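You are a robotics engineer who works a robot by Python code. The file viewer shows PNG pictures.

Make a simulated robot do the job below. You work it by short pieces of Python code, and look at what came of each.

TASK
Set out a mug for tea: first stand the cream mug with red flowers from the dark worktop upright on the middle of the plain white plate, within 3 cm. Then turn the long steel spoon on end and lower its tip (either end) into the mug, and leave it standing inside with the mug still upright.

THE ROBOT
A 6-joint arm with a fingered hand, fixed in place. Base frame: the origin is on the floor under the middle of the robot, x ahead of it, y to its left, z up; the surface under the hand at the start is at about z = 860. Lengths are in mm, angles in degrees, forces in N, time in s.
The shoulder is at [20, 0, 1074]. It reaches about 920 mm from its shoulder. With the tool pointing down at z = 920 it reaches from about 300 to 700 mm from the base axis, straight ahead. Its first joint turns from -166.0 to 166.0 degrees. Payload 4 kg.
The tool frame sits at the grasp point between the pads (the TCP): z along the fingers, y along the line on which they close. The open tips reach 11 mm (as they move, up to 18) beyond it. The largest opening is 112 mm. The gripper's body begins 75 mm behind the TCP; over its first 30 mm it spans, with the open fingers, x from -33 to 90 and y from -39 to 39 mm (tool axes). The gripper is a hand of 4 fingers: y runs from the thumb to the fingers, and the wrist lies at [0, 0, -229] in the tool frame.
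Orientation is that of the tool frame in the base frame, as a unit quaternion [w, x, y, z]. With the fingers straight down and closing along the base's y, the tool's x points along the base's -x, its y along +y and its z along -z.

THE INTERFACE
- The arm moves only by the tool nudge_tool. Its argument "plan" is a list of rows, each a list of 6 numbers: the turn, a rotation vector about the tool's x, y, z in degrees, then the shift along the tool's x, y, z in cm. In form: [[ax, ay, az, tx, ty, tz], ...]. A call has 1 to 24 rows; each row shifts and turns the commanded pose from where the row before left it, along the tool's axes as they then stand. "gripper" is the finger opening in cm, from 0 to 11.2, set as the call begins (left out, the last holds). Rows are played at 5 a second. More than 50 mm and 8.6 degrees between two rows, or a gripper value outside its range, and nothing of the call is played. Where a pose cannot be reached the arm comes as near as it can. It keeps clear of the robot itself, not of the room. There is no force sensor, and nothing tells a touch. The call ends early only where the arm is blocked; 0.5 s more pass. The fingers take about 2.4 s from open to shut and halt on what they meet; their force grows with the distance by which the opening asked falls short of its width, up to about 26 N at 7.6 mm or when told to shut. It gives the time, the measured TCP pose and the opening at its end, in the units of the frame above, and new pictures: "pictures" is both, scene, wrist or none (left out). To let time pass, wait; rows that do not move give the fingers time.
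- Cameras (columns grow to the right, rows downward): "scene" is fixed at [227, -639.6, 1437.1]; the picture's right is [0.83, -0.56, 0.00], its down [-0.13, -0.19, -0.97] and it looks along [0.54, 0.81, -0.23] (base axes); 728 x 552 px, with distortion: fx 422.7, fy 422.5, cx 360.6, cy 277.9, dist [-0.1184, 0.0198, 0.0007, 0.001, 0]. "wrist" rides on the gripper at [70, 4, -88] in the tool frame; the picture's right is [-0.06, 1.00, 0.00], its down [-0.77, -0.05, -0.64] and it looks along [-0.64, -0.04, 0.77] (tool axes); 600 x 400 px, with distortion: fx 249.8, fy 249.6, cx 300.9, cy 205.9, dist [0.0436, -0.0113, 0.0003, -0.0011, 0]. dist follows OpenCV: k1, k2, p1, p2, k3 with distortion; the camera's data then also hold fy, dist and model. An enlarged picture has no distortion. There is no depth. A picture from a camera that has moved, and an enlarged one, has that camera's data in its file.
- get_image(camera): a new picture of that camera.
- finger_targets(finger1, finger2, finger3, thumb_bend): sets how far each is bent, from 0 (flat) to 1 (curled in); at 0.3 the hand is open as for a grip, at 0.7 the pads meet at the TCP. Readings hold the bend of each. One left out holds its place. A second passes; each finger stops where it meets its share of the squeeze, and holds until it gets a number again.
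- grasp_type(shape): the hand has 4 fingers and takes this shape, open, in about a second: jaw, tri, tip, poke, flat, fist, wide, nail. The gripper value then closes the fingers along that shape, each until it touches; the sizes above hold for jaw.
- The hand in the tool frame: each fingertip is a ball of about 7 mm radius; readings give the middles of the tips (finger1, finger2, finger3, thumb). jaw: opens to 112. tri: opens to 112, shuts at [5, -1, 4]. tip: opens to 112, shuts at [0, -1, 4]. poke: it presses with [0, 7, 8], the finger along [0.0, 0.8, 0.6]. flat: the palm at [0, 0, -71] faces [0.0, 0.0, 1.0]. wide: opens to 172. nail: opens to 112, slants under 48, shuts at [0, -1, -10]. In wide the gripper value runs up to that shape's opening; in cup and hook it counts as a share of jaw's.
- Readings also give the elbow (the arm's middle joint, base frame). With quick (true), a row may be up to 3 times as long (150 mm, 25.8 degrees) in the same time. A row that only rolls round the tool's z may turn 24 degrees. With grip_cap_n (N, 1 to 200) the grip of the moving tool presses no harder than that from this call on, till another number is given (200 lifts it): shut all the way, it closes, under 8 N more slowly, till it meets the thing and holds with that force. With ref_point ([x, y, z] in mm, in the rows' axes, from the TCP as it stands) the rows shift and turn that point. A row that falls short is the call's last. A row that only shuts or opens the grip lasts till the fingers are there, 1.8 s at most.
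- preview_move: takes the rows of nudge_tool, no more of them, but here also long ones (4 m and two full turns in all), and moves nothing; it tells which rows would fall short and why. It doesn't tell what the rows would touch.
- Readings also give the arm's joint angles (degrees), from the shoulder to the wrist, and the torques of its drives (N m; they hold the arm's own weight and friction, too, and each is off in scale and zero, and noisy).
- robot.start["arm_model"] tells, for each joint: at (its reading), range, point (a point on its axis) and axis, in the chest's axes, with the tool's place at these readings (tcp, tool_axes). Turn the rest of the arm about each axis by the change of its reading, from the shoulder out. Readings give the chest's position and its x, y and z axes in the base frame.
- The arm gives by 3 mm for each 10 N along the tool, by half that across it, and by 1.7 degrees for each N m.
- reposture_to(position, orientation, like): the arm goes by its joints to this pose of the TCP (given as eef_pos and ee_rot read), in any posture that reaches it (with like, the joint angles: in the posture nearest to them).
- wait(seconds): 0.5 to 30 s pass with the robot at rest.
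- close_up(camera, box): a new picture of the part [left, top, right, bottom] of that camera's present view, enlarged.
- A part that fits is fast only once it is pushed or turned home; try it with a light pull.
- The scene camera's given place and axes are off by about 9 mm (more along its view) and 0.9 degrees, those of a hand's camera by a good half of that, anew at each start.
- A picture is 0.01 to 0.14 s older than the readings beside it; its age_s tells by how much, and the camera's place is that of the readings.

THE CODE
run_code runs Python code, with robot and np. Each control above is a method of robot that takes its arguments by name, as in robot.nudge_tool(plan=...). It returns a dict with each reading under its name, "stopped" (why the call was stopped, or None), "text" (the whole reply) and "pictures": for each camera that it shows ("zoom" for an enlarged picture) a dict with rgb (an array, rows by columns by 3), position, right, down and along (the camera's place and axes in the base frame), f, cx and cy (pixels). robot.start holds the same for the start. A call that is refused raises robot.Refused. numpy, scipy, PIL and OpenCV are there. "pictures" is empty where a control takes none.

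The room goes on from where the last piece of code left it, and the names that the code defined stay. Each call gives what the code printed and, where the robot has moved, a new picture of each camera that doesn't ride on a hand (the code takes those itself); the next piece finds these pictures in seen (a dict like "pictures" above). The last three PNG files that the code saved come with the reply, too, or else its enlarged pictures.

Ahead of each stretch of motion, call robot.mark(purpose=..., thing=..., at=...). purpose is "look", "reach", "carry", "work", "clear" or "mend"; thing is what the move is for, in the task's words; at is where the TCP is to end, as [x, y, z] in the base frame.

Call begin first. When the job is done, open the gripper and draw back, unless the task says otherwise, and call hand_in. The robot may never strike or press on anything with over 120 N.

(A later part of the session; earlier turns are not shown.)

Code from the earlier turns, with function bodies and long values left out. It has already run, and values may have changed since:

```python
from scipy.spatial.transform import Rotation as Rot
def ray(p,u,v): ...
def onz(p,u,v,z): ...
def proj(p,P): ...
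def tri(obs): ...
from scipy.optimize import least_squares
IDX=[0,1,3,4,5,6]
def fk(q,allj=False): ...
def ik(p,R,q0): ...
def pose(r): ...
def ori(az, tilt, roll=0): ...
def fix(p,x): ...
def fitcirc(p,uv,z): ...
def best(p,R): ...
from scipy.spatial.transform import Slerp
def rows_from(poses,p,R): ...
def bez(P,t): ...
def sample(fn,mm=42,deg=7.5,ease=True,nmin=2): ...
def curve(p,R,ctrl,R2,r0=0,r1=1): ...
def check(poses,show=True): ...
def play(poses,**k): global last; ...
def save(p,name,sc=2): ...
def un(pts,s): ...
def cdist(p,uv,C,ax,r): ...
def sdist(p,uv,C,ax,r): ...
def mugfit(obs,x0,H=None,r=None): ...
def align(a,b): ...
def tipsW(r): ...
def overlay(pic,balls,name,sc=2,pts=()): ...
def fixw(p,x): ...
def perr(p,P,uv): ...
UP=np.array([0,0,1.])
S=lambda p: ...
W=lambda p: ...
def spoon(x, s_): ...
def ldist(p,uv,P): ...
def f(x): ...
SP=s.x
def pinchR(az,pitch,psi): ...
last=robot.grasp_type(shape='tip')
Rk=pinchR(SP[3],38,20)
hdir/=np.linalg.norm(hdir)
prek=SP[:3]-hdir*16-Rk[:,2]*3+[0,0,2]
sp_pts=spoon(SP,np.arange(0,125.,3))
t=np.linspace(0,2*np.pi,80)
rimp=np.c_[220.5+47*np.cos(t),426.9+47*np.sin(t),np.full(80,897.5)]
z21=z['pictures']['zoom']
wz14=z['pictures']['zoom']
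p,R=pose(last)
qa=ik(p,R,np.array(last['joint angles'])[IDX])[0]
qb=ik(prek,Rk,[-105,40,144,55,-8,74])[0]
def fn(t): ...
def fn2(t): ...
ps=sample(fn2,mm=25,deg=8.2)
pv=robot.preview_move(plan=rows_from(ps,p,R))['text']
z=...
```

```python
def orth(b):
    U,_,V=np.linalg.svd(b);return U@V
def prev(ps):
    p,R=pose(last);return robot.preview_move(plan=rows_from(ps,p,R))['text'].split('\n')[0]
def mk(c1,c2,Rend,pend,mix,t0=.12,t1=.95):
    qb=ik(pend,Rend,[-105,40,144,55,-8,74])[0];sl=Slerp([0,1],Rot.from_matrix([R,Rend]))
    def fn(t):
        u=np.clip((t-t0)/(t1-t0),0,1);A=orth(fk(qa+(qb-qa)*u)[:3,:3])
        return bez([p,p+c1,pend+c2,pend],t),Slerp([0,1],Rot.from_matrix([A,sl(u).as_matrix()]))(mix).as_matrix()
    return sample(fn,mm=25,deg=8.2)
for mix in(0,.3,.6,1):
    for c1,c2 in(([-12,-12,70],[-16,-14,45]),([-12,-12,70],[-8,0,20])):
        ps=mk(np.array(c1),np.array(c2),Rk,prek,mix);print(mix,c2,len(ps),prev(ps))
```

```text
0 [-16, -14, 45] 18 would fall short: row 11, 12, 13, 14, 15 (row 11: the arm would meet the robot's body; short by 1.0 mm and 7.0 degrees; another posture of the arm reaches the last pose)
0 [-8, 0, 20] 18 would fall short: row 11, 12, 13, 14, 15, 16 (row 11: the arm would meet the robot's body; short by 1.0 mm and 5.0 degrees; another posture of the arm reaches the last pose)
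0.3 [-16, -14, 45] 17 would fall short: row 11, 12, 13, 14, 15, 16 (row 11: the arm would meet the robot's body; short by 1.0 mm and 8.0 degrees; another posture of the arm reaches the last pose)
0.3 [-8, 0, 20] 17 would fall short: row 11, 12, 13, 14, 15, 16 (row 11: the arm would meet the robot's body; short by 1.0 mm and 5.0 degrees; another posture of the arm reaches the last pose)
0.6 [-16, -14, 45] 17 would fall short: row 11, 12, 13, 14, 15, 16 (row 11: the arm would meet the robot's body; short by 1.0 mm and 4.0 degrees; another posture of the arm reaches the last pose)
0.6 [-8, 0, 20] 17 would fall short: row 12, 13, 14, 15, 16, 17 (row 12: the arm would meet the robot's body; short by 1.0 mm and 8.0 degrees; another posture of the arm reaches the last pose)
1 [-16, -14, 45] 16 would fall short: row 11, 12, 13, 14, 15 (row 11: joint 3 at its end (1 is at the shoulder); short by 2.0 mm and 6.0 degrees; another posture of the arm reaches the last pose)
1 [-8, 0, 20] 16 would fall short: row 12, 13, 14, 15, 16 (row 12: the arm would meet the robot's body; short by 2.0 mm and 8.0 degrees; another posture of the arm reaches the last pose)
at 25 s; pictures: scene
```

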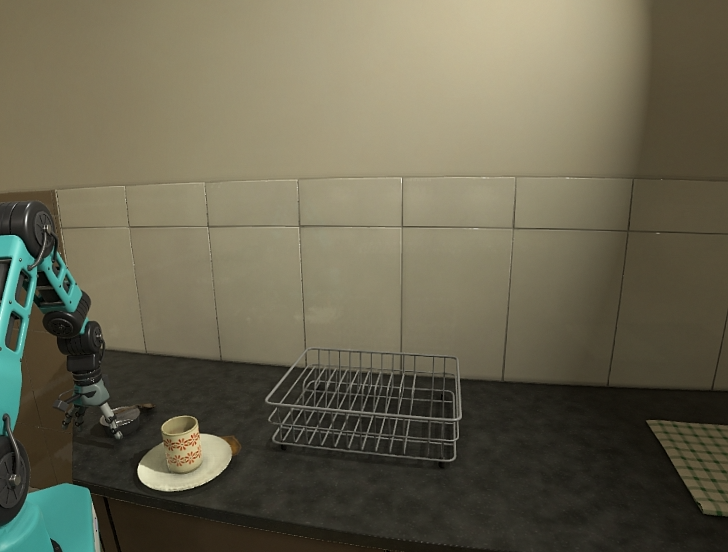

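```python
def prevq(qs):
    out=[];q_=qa.copy()
    for q in qs:
        q=np.array(q,float)
        for u in np.linspace(0,1,7)[1:]:
            T=fk(q_+(q-q_)*u);out.append((T[:3,3],orth(T[:3,:3])))
        q_=q
    return prev(out)[:150]
for q in ([-93.4,25.6,129.1,35.2,21.9,9.8],[-93.4,25.6,129.1,35.2,21.9,-60],[-68,25.6,129.1,35.2,21.9,9.8],[-93.4,25.6,120,0,30,-60],[-105,25.6,120,0,30,-60],[-68,25,120,0,30,74],[-98,28,133.6,41.6,14,29],[-98,28,133.6,41.6,14,-60],[-98,28,133.6,41.6,14,74],[-105,39.6,144.6,54.9,-8.3,74.2],[-105,39.6,144.6,54.9,-8.3,-106]):
    print(q,prevq([q]))
```

```text
[-93.4, 25.6, 129.1, 35.2, 21.9, 9.8] would fall short: row 6 (row 6: the arm would meet the robot's body; short by 10.0 mm and 7.0 degrees; no clear posture reaches the last pose from her
[-93.4, 25.6, 129.1, 35.2, 21.9, -60] would fall short: row 6 (row 6: the arm would meet the robot's body; short by 11.0 mm and 4.0 degrees; no clear posture reaches the last pose from her
[-68, 25.6, 129.1, 35.2, 21.9, 9.8] every row is in reach
[-93.4, 25.6, 120, 0, 30, -60] would fall short: row 6 (row 6: the arm would meet the robot's body; short by 19.0 mm and 2.0 degrees; no clear posture reaches the last pose from her
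[-105, 25.6, 120, 0, 30, -60] would fall short: row 4, 5, 6 (row 4: the arm would meet the robot's body; short by 13.0 mm and 1.0 degrees; no clear posture reaches the last pose fr
[-68, 25, 120, 0, 30, 74] every row is in reach
[-98, 28, 133.6, 41.6, 14, 29] would fall short: row 5, 6 (row 5: the arm would meet the robot's body; short by 7.0 mm and 6.0 degrees; no clear posture reaches the last pose from h
[-98, 28, 133.6, 41.6, 14, -60] would fall short: row 5, 6 (row 5: the arm would meet the robot's body; short by 8.0 mm and 3.0 degrees; no clear posture reaches the last pose from h
[-98, 28, 133.6, 41.6, 14, 74] would fall short: row 5, 6 (row 5: the arm would meet the robot's body; short by 7.0 mm and 8.0 degrees; no clear posture reaches the last pose from h
[-105, 39.6, 144.6, 54.9, -8.3, 74.2] every row is in reach
[-105, 39.6, 144.6, 54.9, -8.3, -106] every row is in reach
at 25 s; pictures: scene
```

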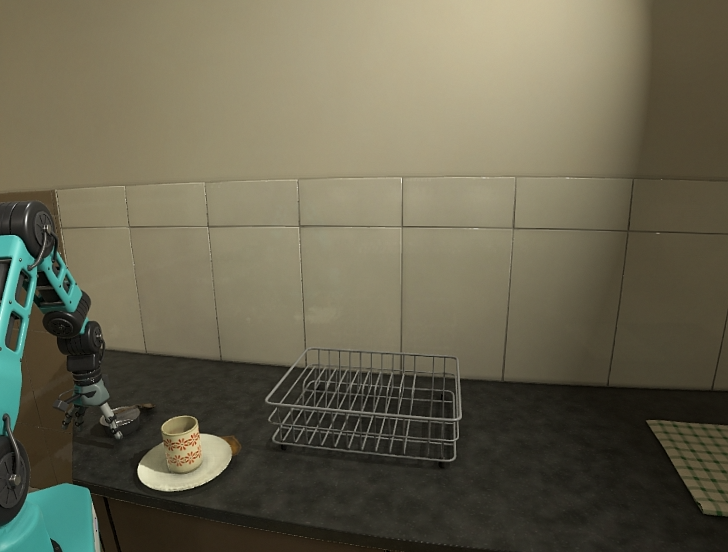

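```python
for j1 in(-88,-92,-96,-100,-104,-107):
    for j2 in range(20,44,2):
        if 'every' in prevq([[-85,42,120,0,30,-60],[j1,42,120,0,30,-60],[j1,j2,120,0,30,-60]]):print(j1,j2);break
    else:print(j1,None)
```

```text
-88 20
-92 32
-96 36
-100 38
-104 38
-107 38
at 25 s; pictures: scene
```

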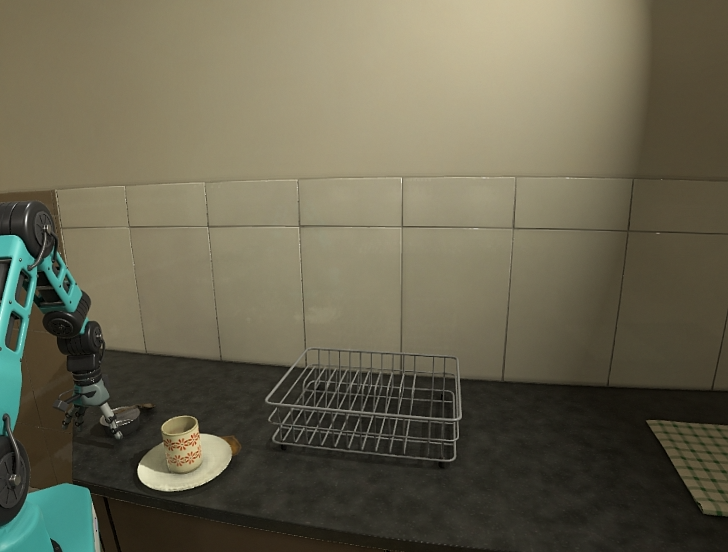

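```python
from scipy.interpolate import PchipInterpolator as PI
p,R=pose(last)
qb=ik(prek,Rk,[-105,40,144,55,-8,74])[0]
uu=[0,.2,.4,.6,.8,1]
J1=PI(uu,[qa[0],-70,-79,-90,-100,qb[0]]);J2=PI(uu,[qa[1],28.5,28.5,33.5,38.8,qb[1]]);J7=PI(uu,[qa[5],-60,-32,5,45,qb[5]])
PP=PI(uu,[p,p+[-5,-5,32],prek+[-12,-7,2],prek+[-12,-6,4],prek+[-7,-3,2],prek])
tab=[];x=qa[2:5].copy()
for u in np.linspace(0,1,41):
    x=least_squares(lambda x:fk([J1(u),J2(u),*x,J7(u)])[:3,3]-PP(u),x).x
    tab.append([J1(u),J2(u),*x,J7(u)])
tab=np.array(tab,float);Q=PI(np.linspace(0,1,41),tab)
def fn(t):
    T=fk(Q(t));return T[:3,3],orth(T[:3,:3])
ps=sample(fn,mm=22,deg=8.2);check(ps)
for i,(a,b) in enumerate(ps):
    o=max(26,112-40*0.2*(i+1))/2
    pts=np.array([[0,-o-7,3],[0,-max(o+10,32),-15],[0,-max(o+5,52),-37],[0,o+7,4],[0,max(o+10,35),-12],[0,55,-37],[19,83,-8],[-19,83,-8]])@b.T+a
    print(i,round(np.min(np.linalg.norm(pts[:,None]-sp_pts,axis=2))),round(np.min(np.linalg.norm(pts[:,None]-rimp,axis=2))),round(pts[:,2].min()),end=' | ')
print(prev(ps))
```

```text
[170.3 376.6 911.3] [-68.1  30.8 120.9  -0.2  28.6 -67.1] 0.0
[167.3 373.2 930.7] [-69.7  28.6 119.9   1.8  33.2 -61.2] 0.0
[166.4 370.  938.9] [-71.7  28.5 118.    5.1  37.9 -54.4] 0.0
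[165.9 367.2 943.3] [-74.   28.5 117.4   8.9  39.9 -47.5] 0.0
[165.7 365.2 946.2] [-76.3  28.5 117.3  12.7  40.6 -40.5] 0.0
[165.5 364.1 948. ] [-78.6  28.5 117.8  16.3  40.  -33.3] 0.0
[165.5 364.1 948.9] [-80.9  28.8 118.1  19.8  39.4 -25.9] 0.0
[165.5 364.3 949.4] [-83.1  29.7 117.7  23.4  39.8 -18.8] 0.0
[165.5 364.5 949.8] [-85.2  30.8 117.   27.   40.5 -11.9] 0.0
[165.5 364.7 950.1] [-87.2  32.  116.5  30.6  41.   -5. ] 0.0
[165.5 364.8 950.2] [-89.2  33.1 116.2  34.1  40.9   2.1] 0.0
[165.6 365.3 950.2] [-91.2  34.1 116.4  37.4  40.    9.4] 0.0
[166.2 365.8 949.9] [-93.2  35.3 116.8  40.6  38.8  16.8] 0.0
[167.1 366.3 949.5] [-95.2  36.4 117.4  43.7  37.1  24.4] 0.0
[168.3 367.  949.1] [-97.2  37.6 118.6  46.6  34.7  32.3] 0.0
[169.8 367.7 948.5] [-99.1  38.5 120.5  49.   31.2  40.8] 0.0
[171.4 368.5 947.9] [-100.9   39.   123.6   50.6   26.2   49.8] 0.0
[173.3 369.4 947.4] [-102.7   39.3  127.8   52.    19.6   59. ] 0.0
[175.6 370.3 946.7] [-104.2   39.5  133.2   53.1   11.    67.8] 0.0
[177.2 370.9 946.4] [-104.9   39.6  138.    53.9    3.    72.8] 0.0
[177.5 371.1 946.2] [-105.    39.6  140.3   54.2   -0.8   74.2] 0.0
0 52 46 907 | 1 53 50 925 | 2 56 48 930 | 3 51 46 932 | 4 43 44 934 | 5 36 44 936 | 6 30 44 936 | 7 24 45 936 | 8 20 43 937 | 9 18 42 939 | 10 18 45 943 | 11 17 52 947 | 12 17 53 945 | 13 18 55 943 | 14 19 57 940 | 15 20 58 937 | 16 22 58 935 | 17 24 54 932 | 18 24 49 930 | 19 25 47 928 | 20 25 46 927 | every row is in reach
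at 25 s; pictures: scene
```

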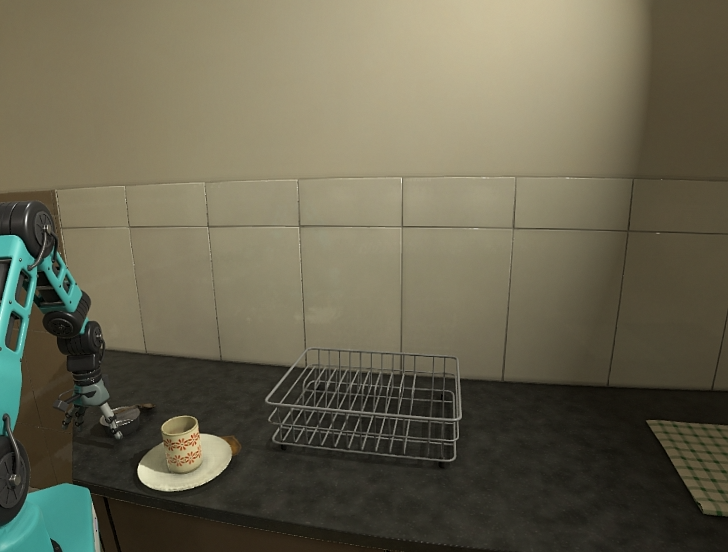

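```python
Rk=pinchR(SP[3],38.5,25)
prek=SP[:3]-hdir*16-Rk[:,2]*3+[0,0,2]
qb=ik(prek,Rk,[-105,40,140,55,0,74])[0];print(qb)
J1=PI(uu,[qa[0],-70,-79,-90,-100,qb[0]]);J2=PI(uu,[qa[1],28.5,28.0,32.5,38.3,qb[1]]);J7=PI(uu,[qa[5],-60,-32,5,43,qb[5]])
PP=PI(uu,[p,p+[-5,-5,32],prek+[-14,-9,3],prek+[-15,-9,6],prek+[-8,-4,3],prek])
tab=[];x=qa[2:5].copy()
for u in np.linspace(0,1,41):
    x=least_squares(lambda x:fk([J1(u),J2(u),*x,J7(u)])[:3,3]-PP(u),x).x
    tab.append([J1(u),J2(u),*x,J7(u)])
tab=np.array(tab,float);tab+=np.outer(np.clip((np.linspace(0,1,41)-.8)/.2,0,1),qb-tab[-1]);Q=PI(np.linspace(0,1,41),tab)
ps=sample(fn,mm=22,deg=8.2);check(ps)
pv=prev(ps);print(pv)
if 'every row is in reach' in pv:
    robot.mark(purpose='mend',thing='long steel spoon',at=[199,393,927])
    r=play(ps,gripper=2.6,pictures='wrist');w15=r['pictures']['wrist'];save(w15,'w15.png')
    z=robot.close_up(camera='scene',box=[75,375,165,443]);z22=z['pictures']['zoom'];save(z22,'z22.png',1.5)
    z=robot.close_up(camera='wrist',box=[170,110,440,290]);wz15=z['pictures']['zoom'];save(wz15,'wz15.png',2)
```

```text
[-105.9   40.7  140.6   55.7   -1.1   72.2]
[170.4 376.7 911.8] [-68.1  30.8 120.7  -0.2  28.9 -67. ] 0.0
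[167.2 373.  931.8] [-69.8  28.6 119.6   2.   33.9 -60.7] 0.0
[165.6 368.9 940. ] [-72.1  28.2 118.3   5.6  37.9 -53.3] 0.0
[164.6 365.5 944.5] [-74.5  28.1 117.9   9.5  39.6 -45.9] 0.0
[163.9 363.3 947.6] [-77.   28.  118.1  13.3  40.  -38.5] 0.0
[163.4 362.3 949.4] [-79.4  28.  118.6  17.   39.4 -30.8] 0.0
[163.  362.3 950.4] [-81.7  28.5 118.6  20.6  39.2 -23.1] 0.0
[162.8 362.3 951.2] [-84.   29.4 118.1  24.3  39.8 -15.7] 0.0
[162.6 362.3 951.7] [-86.2  30.5 117.6  28.   40.4  -8.4] 0.0
[162.5 362.5 952.1] [-88.3  31.6 117.2  31.6  40.6  -1. ] 0.0
[162.4 362.4 952.2] [-90.4  32.7 117.3  35.1  40.1   6.6] 0.0
[163.1 362.9 951.9] [-92.6  33.9 117.6  38.6  38.9  14.3] 0.0
[164.5 363.9 951.3] [-94.7  35.2 118.2  42.   37.2  22. ] 0.0
[166.3 365.2 950.5] [-96.8  36.5 119.3  45.3  34.6  30.1] 0.0
[168.4 366.7 949.6] [-99.   37.8 121.   48.2  31.1  38.6] 0.0
[170.5 368.  948.7] [-101.1   38.8  123.8   50.6   26.3   47.7] 0.0
[172.9 369.3 947.8] [-103.1   39.7  127.7   52.7   19.9   57.3] 0.0
[175.5 370.5 946.9] [-104.9   40.4  133.2   54.4   11.1   66.4] 0.0
[177.3 371.2 946.4] [-105.7   40.6  138.3   55.3    2.8   71. ] 0.0
[177.4 371.3 946.2] [-105.9   40.7  140.6   55.7   -1.1   72.2] 0.0
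every row is in reach
time: 29.2
eef_pos: [176.3, 371.7, 946.9]
ee_rot: [0.337, 0.409, 0.783, 0.325]
grip_width: 26.6
shape: tip
bend: [0.05, 0.61, 0.04, 0.61]
fingertips: [[19.0, 83.0, -6.5], [-0.4, 19.7, 3.8], [-19.4, 84.2, -8.4], [0.4, -20.9, 3.5]]
joint angles: [-106.1, 40.9, 0.0, 140.8, 55.8, -1.2, 72.9]
joint torques: [0.79, -14.37, 0.36, -0.67, 1.5, -0.05, 0.07]
elbow: [-56.5, 271.4, 1343.2]
joints allow a turn about the tool's z of: [100.0, -240.0]
chest position: [-0.3, 0.0, 1073.4]
chest axes: [[1.0, 0.0, 0.0], [0.0, 1.0, 0.0], [0.0, 0.0, 1.0]]
at 29 s; pictures: scene, w15.png, z22.png, wz15.png
```

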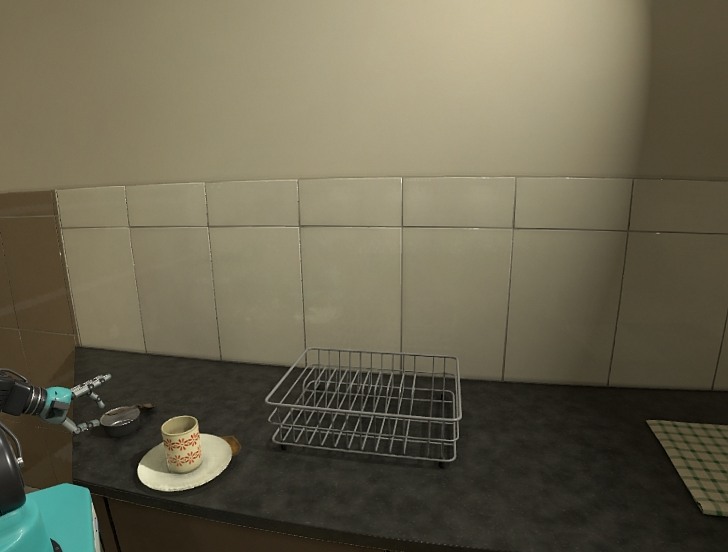

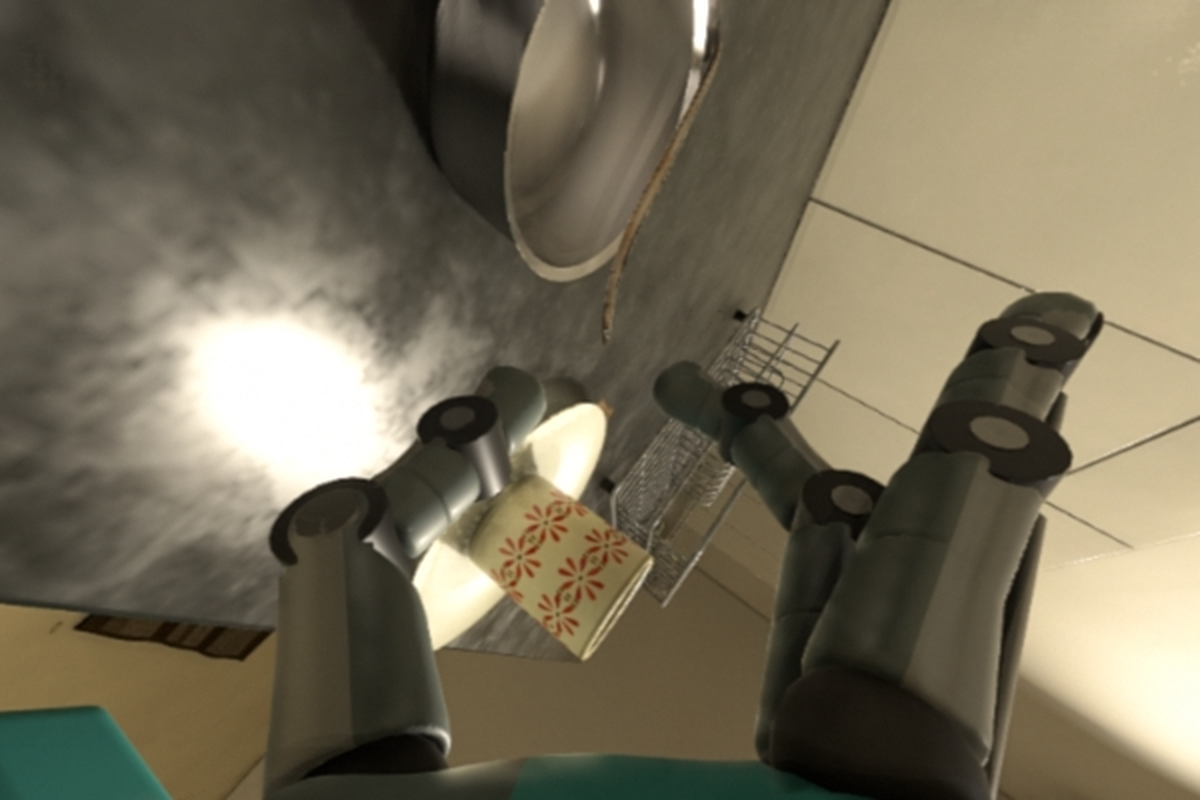

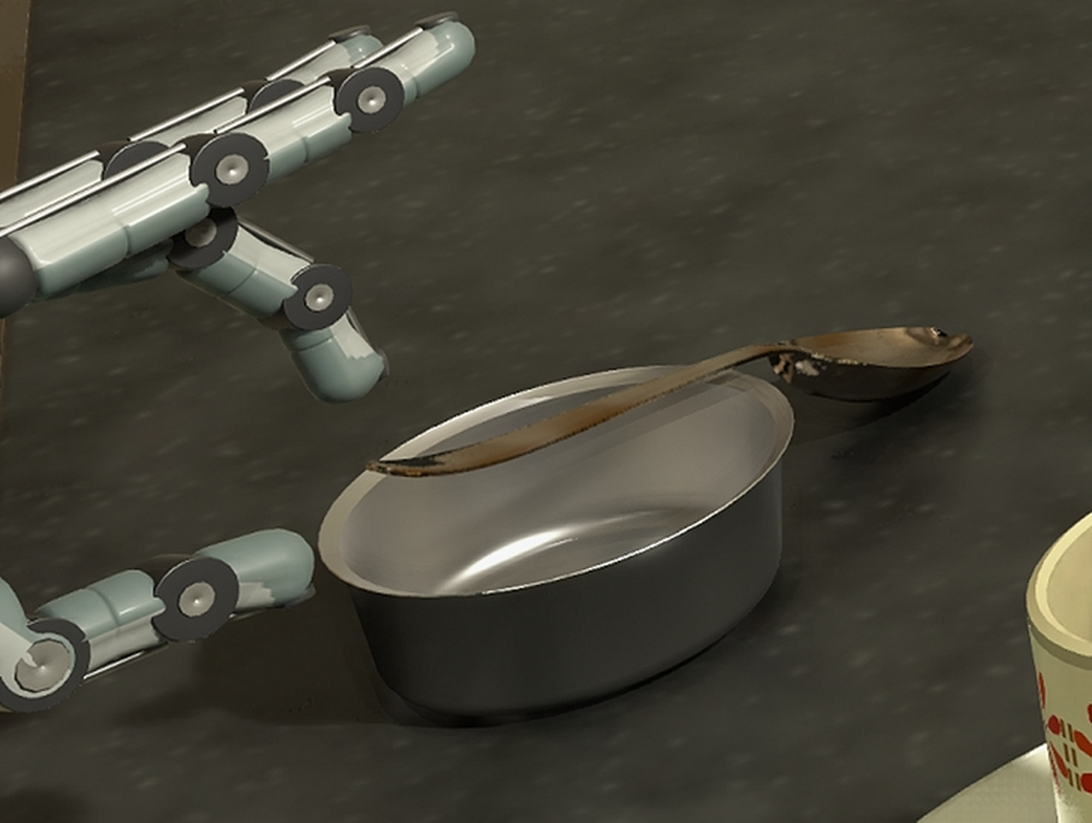

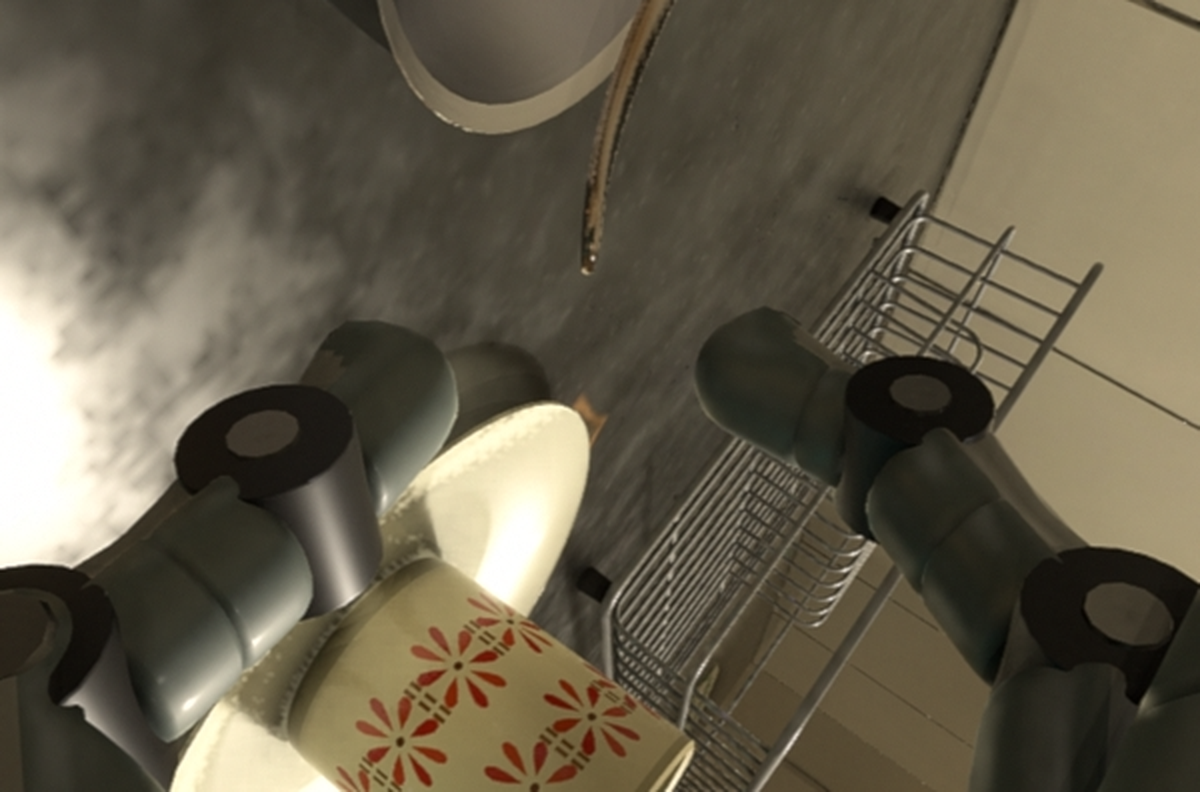

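```python
p,R=pose(last)
Ee,e=tri([(W(wz15),*un([(588,272)],2)[0]),(S(z22),*un([(367,466)],1.5)[0])]);print('end',Ee,e,R.T@(Ee-p))
Ee2,e=tri([(W(wz15),*un([(588,272)],2)[0]),(W(wz14),*un([(420,325)],2)[0])]);print('end (wrist x2)',Ee2,e,R.T@(Ee2-p))
for a,b in zip(un([(760,370),(390,387)],2),un([(345,366),(277,564)],1.5)):
    P,e=tri([(W(wz15),*a),(S(z22),*b)]);print('tip',R.T@(P-p),e)
def f(x):
    r=perr(S(z22),spoon(x,196.5)[0],un([(972,341)],1.5)[0])+perr(S(z22),spoon(x,125.3)[0],un([(783,347)],1.5)[0])+perr(S(z22),spoon(x,0)[0],un([(367,466)],1.5)[0])
    r+=perr(W(wz14),spoon(x,0)[0],un([(420,325)],2)[0])+perr(W(wz14),spoon(x,125.3)[0],un([(592,575)],2)[0])+perr(W(wz15),spoon(x,0)[0],un([(588,272)],2)[0])
    L=spoon(x,np.arange(0,125.))
    r+=ldist(S(z22),np.array(un([(420,466),(480,456),(550,432),(620,402),(700,370)],1.5)),L)+ldist(W(wz15),np.array(un([(596,200),(607,140),(630,65),(655,5)],2)),L)+ldist(W(w15),np.array(un([(660,178),(690,115)],2)),L)
    return r
s=least_squares(f,SP);SP2=s.x;print(SP2,s.fun)
print((spoon(SP2,[0,10,20,30,40])-p)@R)
overlay(S(z22),tipsW(last),'o2.png',1.5,spoon(SP2,[0,10,20,30,40,60,80,100,125,196]));overlay(W(wz15),tipsW(last),'o1.png',2,spoon(SP2,[0,10,20,30]))
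```

```text
end [188.6 383.2 935.9] [1.6280653039710085, 1.6280653039710675] [ 7.4  1.8 18.6]
end (wrist x2) [190.3 383.3 936.1] [0.7050926666914376, 0.7050926666912908] [ 6.7  2.6 19.9]
tip [ 2.9 20.1  5. ] [1.3744890623643549, 1.3744890623645516]
tip [  2.2 -19.8   5.5] [1.399590691861394, 1.399590691861387]
[188.9 381.7 936.4  46.7  25.5] [-0.2  0.2  0.7 -1.9  0.9 -1.5 -0.5 -0.1 -1.2 -0.5 -1.7  1.6 -1.9 -1.7
 -1.2 -0.7 -0.4 -1.1 -0.9 -1.2 -1.2 -1.8 -1.4]
[[ 5.8  1.6 18.2]
 [ 9.9  3.1 27.2]
 [14.   4.9 36.2]
 [18.1  7.3 45. ]
 [22.1 10.2 53.7]]
at 29 s; pictures: o2.png, o1.png
```

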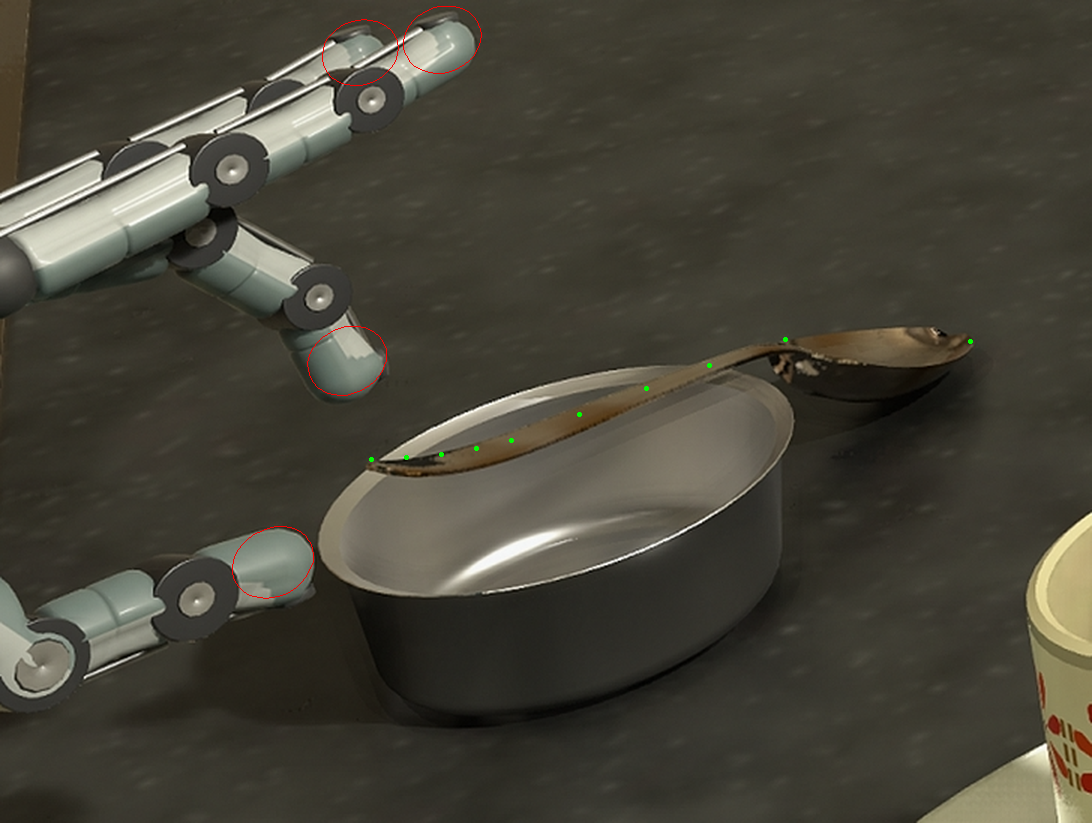

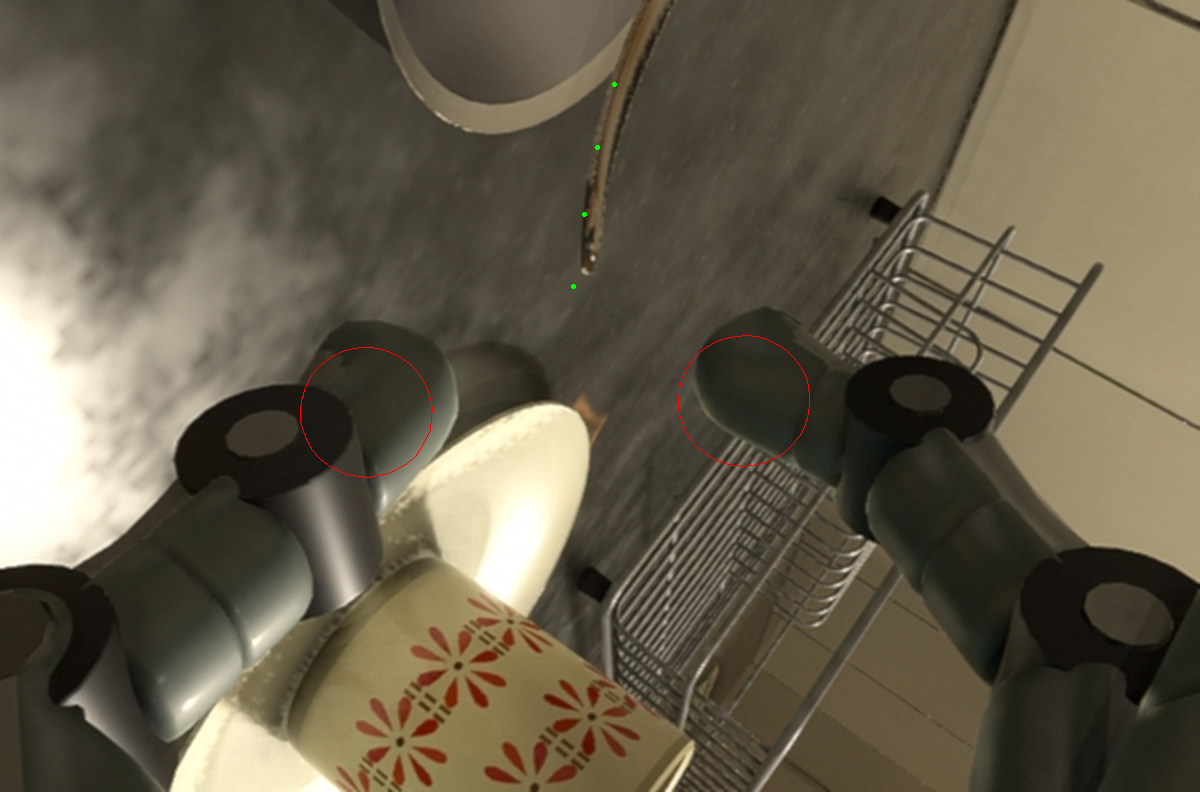

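```python
D=np.array([12.6,5.8,30.5])/10
rows=[[0,0,0,*[float(v) for v in D*k]] for k in(.2,.33,.3,.17)]
print(robot.preview_move(plan=rows)['text'])
last=robot.nudge_tool(plan=rows,gripper=1.8,pictures='wrist');print(last['text'])
w16=last['pictures']['wrist']
z=robot.close_up(camera='scene',box=[80,385,150,438]);z23=z['pictures']['zoom'];save(z23,'z23.png',1.5)
z=robot.close_up(camera='wrist',box=[170,110,440,290]);wz16=z['pictures']['zoom'];save(wz16,'wz16.png',2)
```

```text
every row is in reach
fingertips at the last pose, as now bent (base frame): [[219.0, 444.0, 995.0], [209.0, 401.0, 944.0], [236.0, 411.0, 1006.0], [192.0, 383.0, 913.0]]
time: 30.5
eef_pos: [197.6, 391.8, 930.8]
ee_rot: [0.336, 0.411, 0.783, 0.324]
grip_width: 17.7
shape: tip
bend: [0.06, 0.64, 0.02, 0.64]
fingertips: [[18.8, 82.6, -6.9], [0.0, 15.1, 4.2], [-18.4, 85.1, -9.5], [0.0, -15.7, 3.7]]
joint angles: [-101.5, 44.1, 0.0, 136.4, 55.7, -4.2, 69.3]
joint torques: [0.43, -15.58, 0.59, -0.7, 1.48, -0.08, 0.02]
elbow: [-38.5, 290.9, 1328.1]
joints allow a turn about the tool's z of: [100.0, -240.0]
chest position: [-0.3, 0.0, 1073.4]
chest axes: [[1.0, 0.0, 0.0], [0.0, 1.0, 0.0], [0.0, 0.0, 1.0]]
at 30 s; pictures: scene, z23.png, wz16.png
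```

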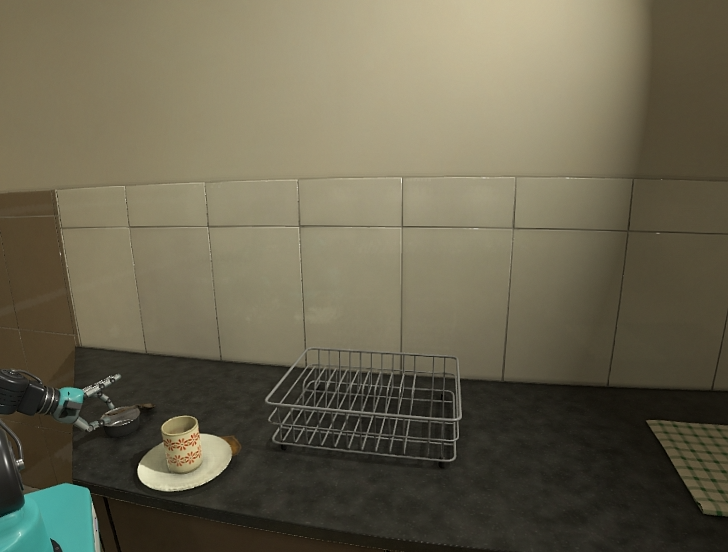

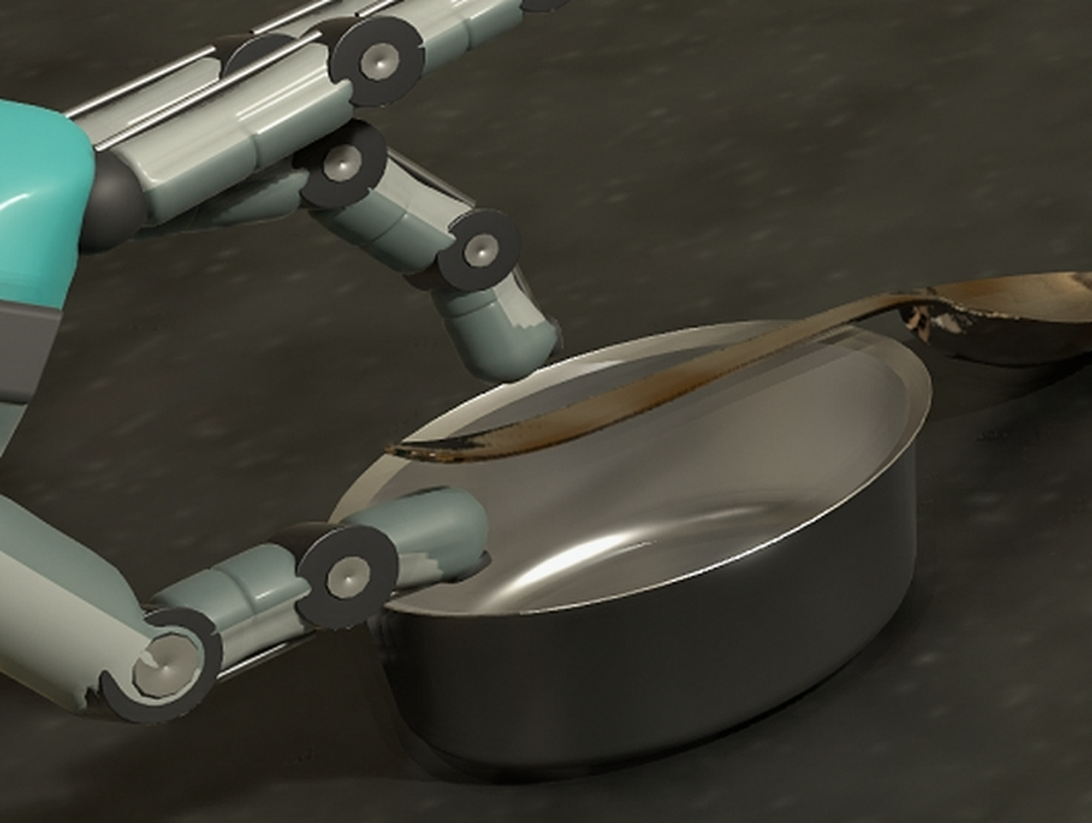

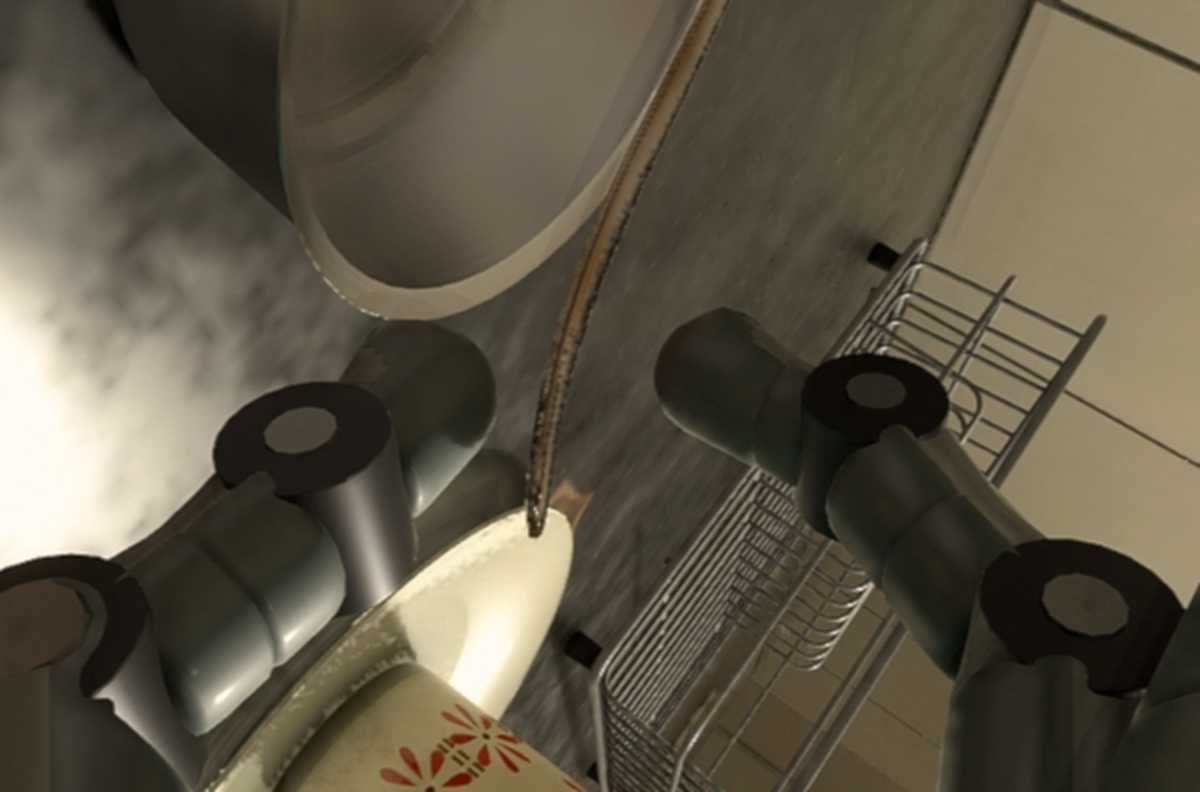

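```python
p,R=pose(last)
Ee,e=tri([(W(wz16),*un([(535,535)],2)[0]),(S(z23),*un([(388,451)],1.5)[0])]);print('end',Ee,e,R.T@(Ee-p))
tt=[]
for a,b in zip(un([(718,372),(430,388)],2),un([(507,338),(440,531)],1.5)):
    P,e=tri([(W(wz16),*a),(S(z23),*b)]);print('tip',R.T@(P-p),e);tt.append(P)
mid=(tt[0]+tt[1])/2;a=np.radians(46.7);h=np.array([np.cos(a),np.sin(a),0]);n_=np.array([-h[1],h[0],0]);d=h*np.cos(np.radians(29))-UP*np.sin(np.radians(29))
print('s',(mid-Ee)@d,'lateral',(mid-Ee)@n_,[(t_-Ee)@n_ for t_ in tt],'normal',(mid-Ee)@np.cross(d,n_))
```

```text
end [189.2 382.8 935.8] [1.9873959421301537, 1.9873959421302079] [ -5.4  -3.8 -11.6]
tip [ 1.8 16.2  4.3] [1.2862583866597015, 1.2862583866596073]
tip [  1.  -14.8   4.3] [1.796067814485581, 1.7960678144857238]
s 17.77197933220214 lateral -0.41830520675271626 [np.float64(-0.0565269514842343), np.float64(-0.7800834620212372)] normal 1.554498560761674
at 30 s; pictures: none, as the robot has not moved
```

```python
last=robot.nudge_tool(plan=[[0]*6],gripper=0,grip_cap_n=7,pictures='wrist');print(last['text'])
z=robot.close_up(camera='scene',box=[80,380,170,448]);z24=z['pictures']['zoom'];save(z24,'z24.png',1.5)
z=robot.close_up(camera='wrist',box=[170,110,440,290]);wz17=z['pictures']['zoom'];save(wz17,'wz17.png',2)
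```

```text
time: 32.2
eef_pos: [197.5, 391.7, 930.8]
ee_rot: [0.336, 0.41, 0.783, 0.325]
grip_width: 0.6
shape: tip
bend: [0.13, 0.71, 0.14, 0.69]
fingertips: [[19.5, 76.4, -3.2], [0.0, 5.0, 4.1], [-18.5, 76.6, -1.4], [-0.1, -9.0, 3.1]]
joint angles: [-101.5, 44.1, 0.0, 136.4, 55.7, -4.2, 69.4]
joint torques: [0.25, -15.36, 0.13, -0.65, 1.46, -0.01, 0.0]
elbow: [-38.5, 290.9, 1328.1]
joints allow a turn about the tool's z of: [100.0, -240.0]
chest position: [-0.3, 0.0, 1073.4]
chest axes: [[1.0, 0.0, 0.0], [0.0, 1.0, 0.0], [0.0, 0.0, 1.0]]
at 32 s; pictures: scene, z24.png, wz17.png
```

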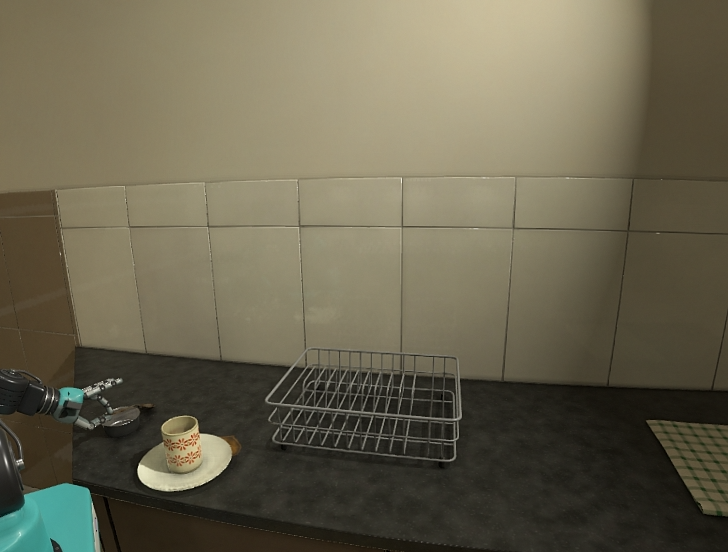

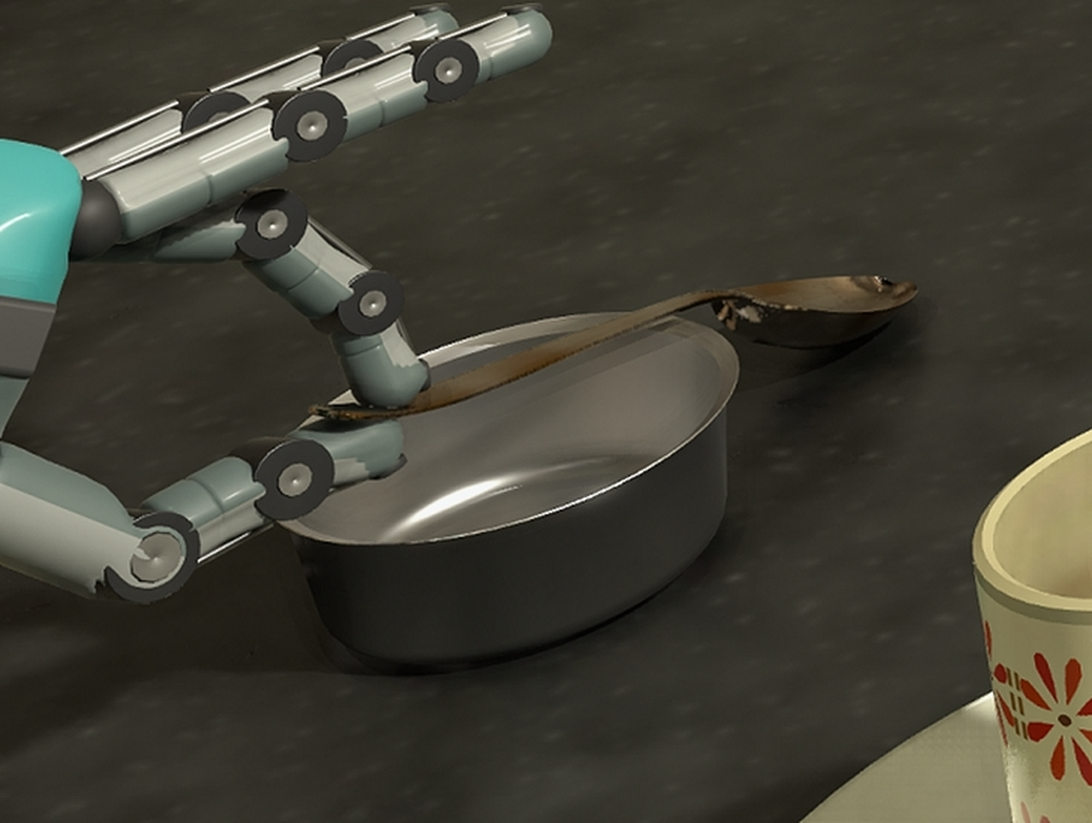

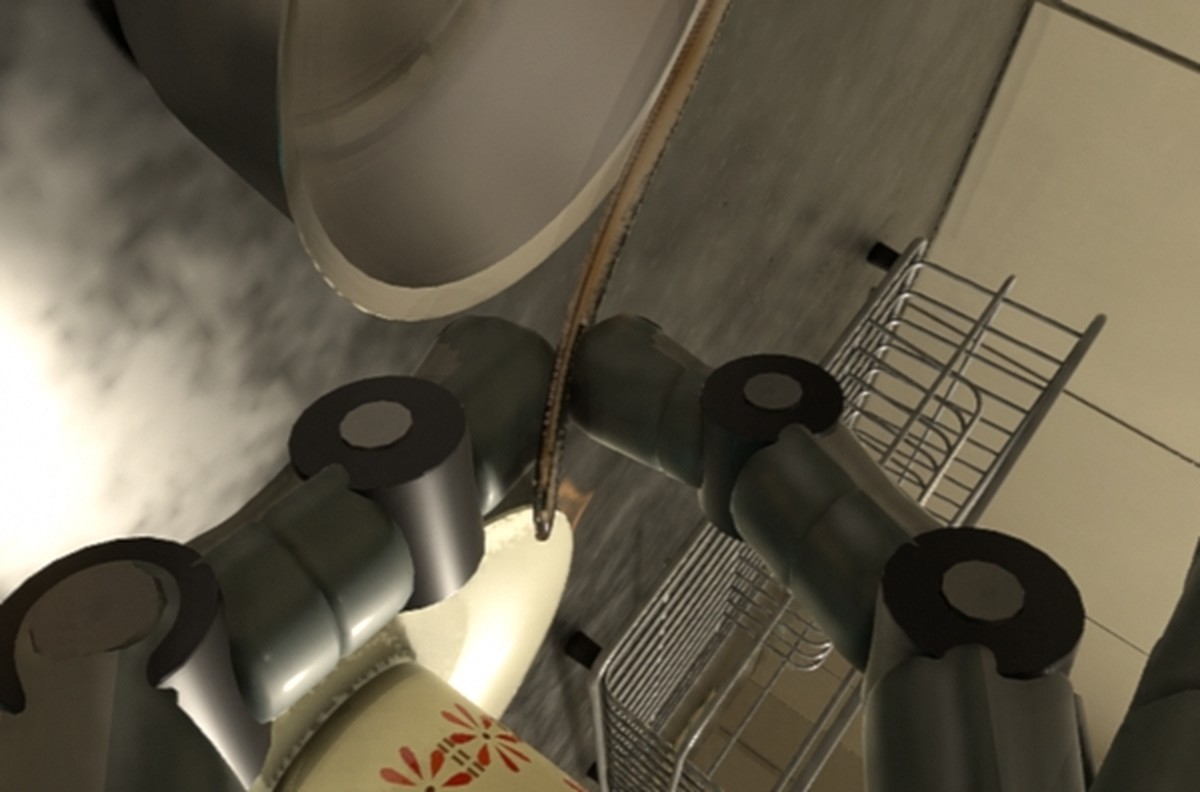

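```python
p,R=pose(last)
AZ=46.7;L=178.
def sdir(az,al):
    a=np.radians(az);al=np.radians(al);return np.array([np.cos(a)*np.cos(al),np.sin(a)*np.cos(al),-np.sin(al)])
Tip0=p+R[:,2]*4+L*sdir(AZ,23.0);print(Tip0)
Rfix=pinchR(AZ,38.5,25).T@R
def fn(t):
    al=23+65*t;be=38.5+51*t**1.1
    T=bez([Tip0,Tip0+[0,0,4],Tip0+[0,0,25],Tip0+[2,-45,75]],t)
    Rr=pinchR(AZ+10*t*t,be,25)@Rfix
    return T-L*sdir(AZ+10*t*t,al)-Rr[:,2]*4,Rr
ps=sample(fn,mm=20,deg=6);check(ps)
pv=prev(ps);print(pv)
for az in(30,47,70,90,110,130):
    hh=sdir(az,0)
    print(az,[ (lambda q:(q[0],round(q[1],1)))(ik(P,Rr,[-40,20,110,20,20,60])) for P,Rr in((np.array([331,198,1165.]),pinchR(az,90,25)),(np.array([331,198,1050.]),pinchR(az,90,25)),(np.array([331,198,1022.])-hh*65,pinchR(az,60,25)))])
```

```text
[313.  511.9 859. ]
[200.2 394.5 939.9] [-100.3   41.4  135.2   54.    -2.5   64.6] 0.0
[206.5 400.5 957.6] [-97.3  36.7 132.2  50.5   1.6  55. ] 0.0
[214.  406.9 974.8] [-94.3  32.9 128.4  47.3   6.4  45.7] 0.0
[222.3 413.6 991.4] [-91.3  30.2 124.1  44.7  11.9  37. ] 0.0
[ 231.4  420.4 1007.6] [-88.5  28.3 119.2  42.7  17.9  28.7] 0.0
[ 241.2  427.2 1023.4] [-85.8  27.4 113.9  41.3  24.2  20.9] 0.0
[ 251.6  434.  1038.8] [-83.3  27.3 107.9  40.9  30.8  13.1] 0.0
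[ 262.5  440.6 1053.9] [-81.   28.1 101.4  41.4  37.8   5.1] 0.0
[ 273.7  446.9 1068.9] [-79.1  29.7  94.   43.6  45.   -3.8] 0.0
[ 285.3  452.7 1083.8] [-77.6  32.3  85.2  48.3  52.4 -14.7] 0.0
[ 297.1  458.  1098.8] [-76.6  36.8  73.6  58.7  60.1 -30.9] 0.0
[ 306.1  461.3 1110.1] [-76.4  45.7  53.5  84.   65.9 -61.2] 0.5
[ 310.2  462.6 1115.5] [-75.9  45.5  53.2  84.   66.2 -63.3] 7.3
would fall short: row 3, 4, 5, 6, 7, 8, 9, 10, 11, 12, 13 (row 3: the arm would meet the robot's body; short by 15.0 mm and 3.0 degrees; no clear posture reaches the last pose from here; it does with the tool turned by [-2.0, 14.0, -4.0] degrees about the base axes)
30 [(array([-57.4,  13.5, 100.2,  63.5,  65.2, -31.5]), 0.0), (array([-53.9,  17.6, 117.2,  36.8,  49.8,  -3.6]), 0.0), (array([-70. ,   8.1, 147. ,  38.8,  18.3,  32.9]), 15.0)]
47 [(array([-57.7,   7.9, 107.1,  53. ,  58.7, -36.9]), 0.0), (array([-54.7,  13.9, 122.8,  34. ,  41.5, -15.6]), 0.0), (array([-55.9,   1.8, 147. ,  27.7,  12.2,   6.5]), 36.4)]
70 [(array([-55.4,   0.9, 114.7,  40. ,  50.4, -48.9]), 0.0), (array([-52.9,   8.7, 129.8,  28. ,  30.5, -33.8]), 0.0), (array([-23.5,  -1.7, 147. ,  -2. ,   5.1, -39.1]), 40.1)]
90 [(array([-49.6,  -4.2, 119.4,  26.9,  44.7, -62.8]), 0.0), (array([-47.9,   4.6, 134.6,  19.8,  22.2, -52.7]), 0.0), (array([ -0.1,   4.5, 147. , -26. ,   4.4, -76.2]), 20.4)]
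110 [(array([-39.9,  -7.5, 122.1,  11. ,  41.2, -79.1]), 0.0), (array([-39.2,   1.9, 137.3,   8.4,  16.9, -74.9]), 0.0), (array([  8.5,  12.4, 142.7, -37.6,  10.9, -99.6]), 0.0)]
130 [(array([-27.9,  -7.9, 122.4,  -6.7,  40.8, -96.6]), 0.0), (array([-28.4,   1.6, 137.6,  -5.1,  16.2, -99.1]), 0.0), (array([   7.8,   20.1,  129.8,  -43.4,   26. , -109.8]), 0.0)]
at 32 s; pictures: scene
```

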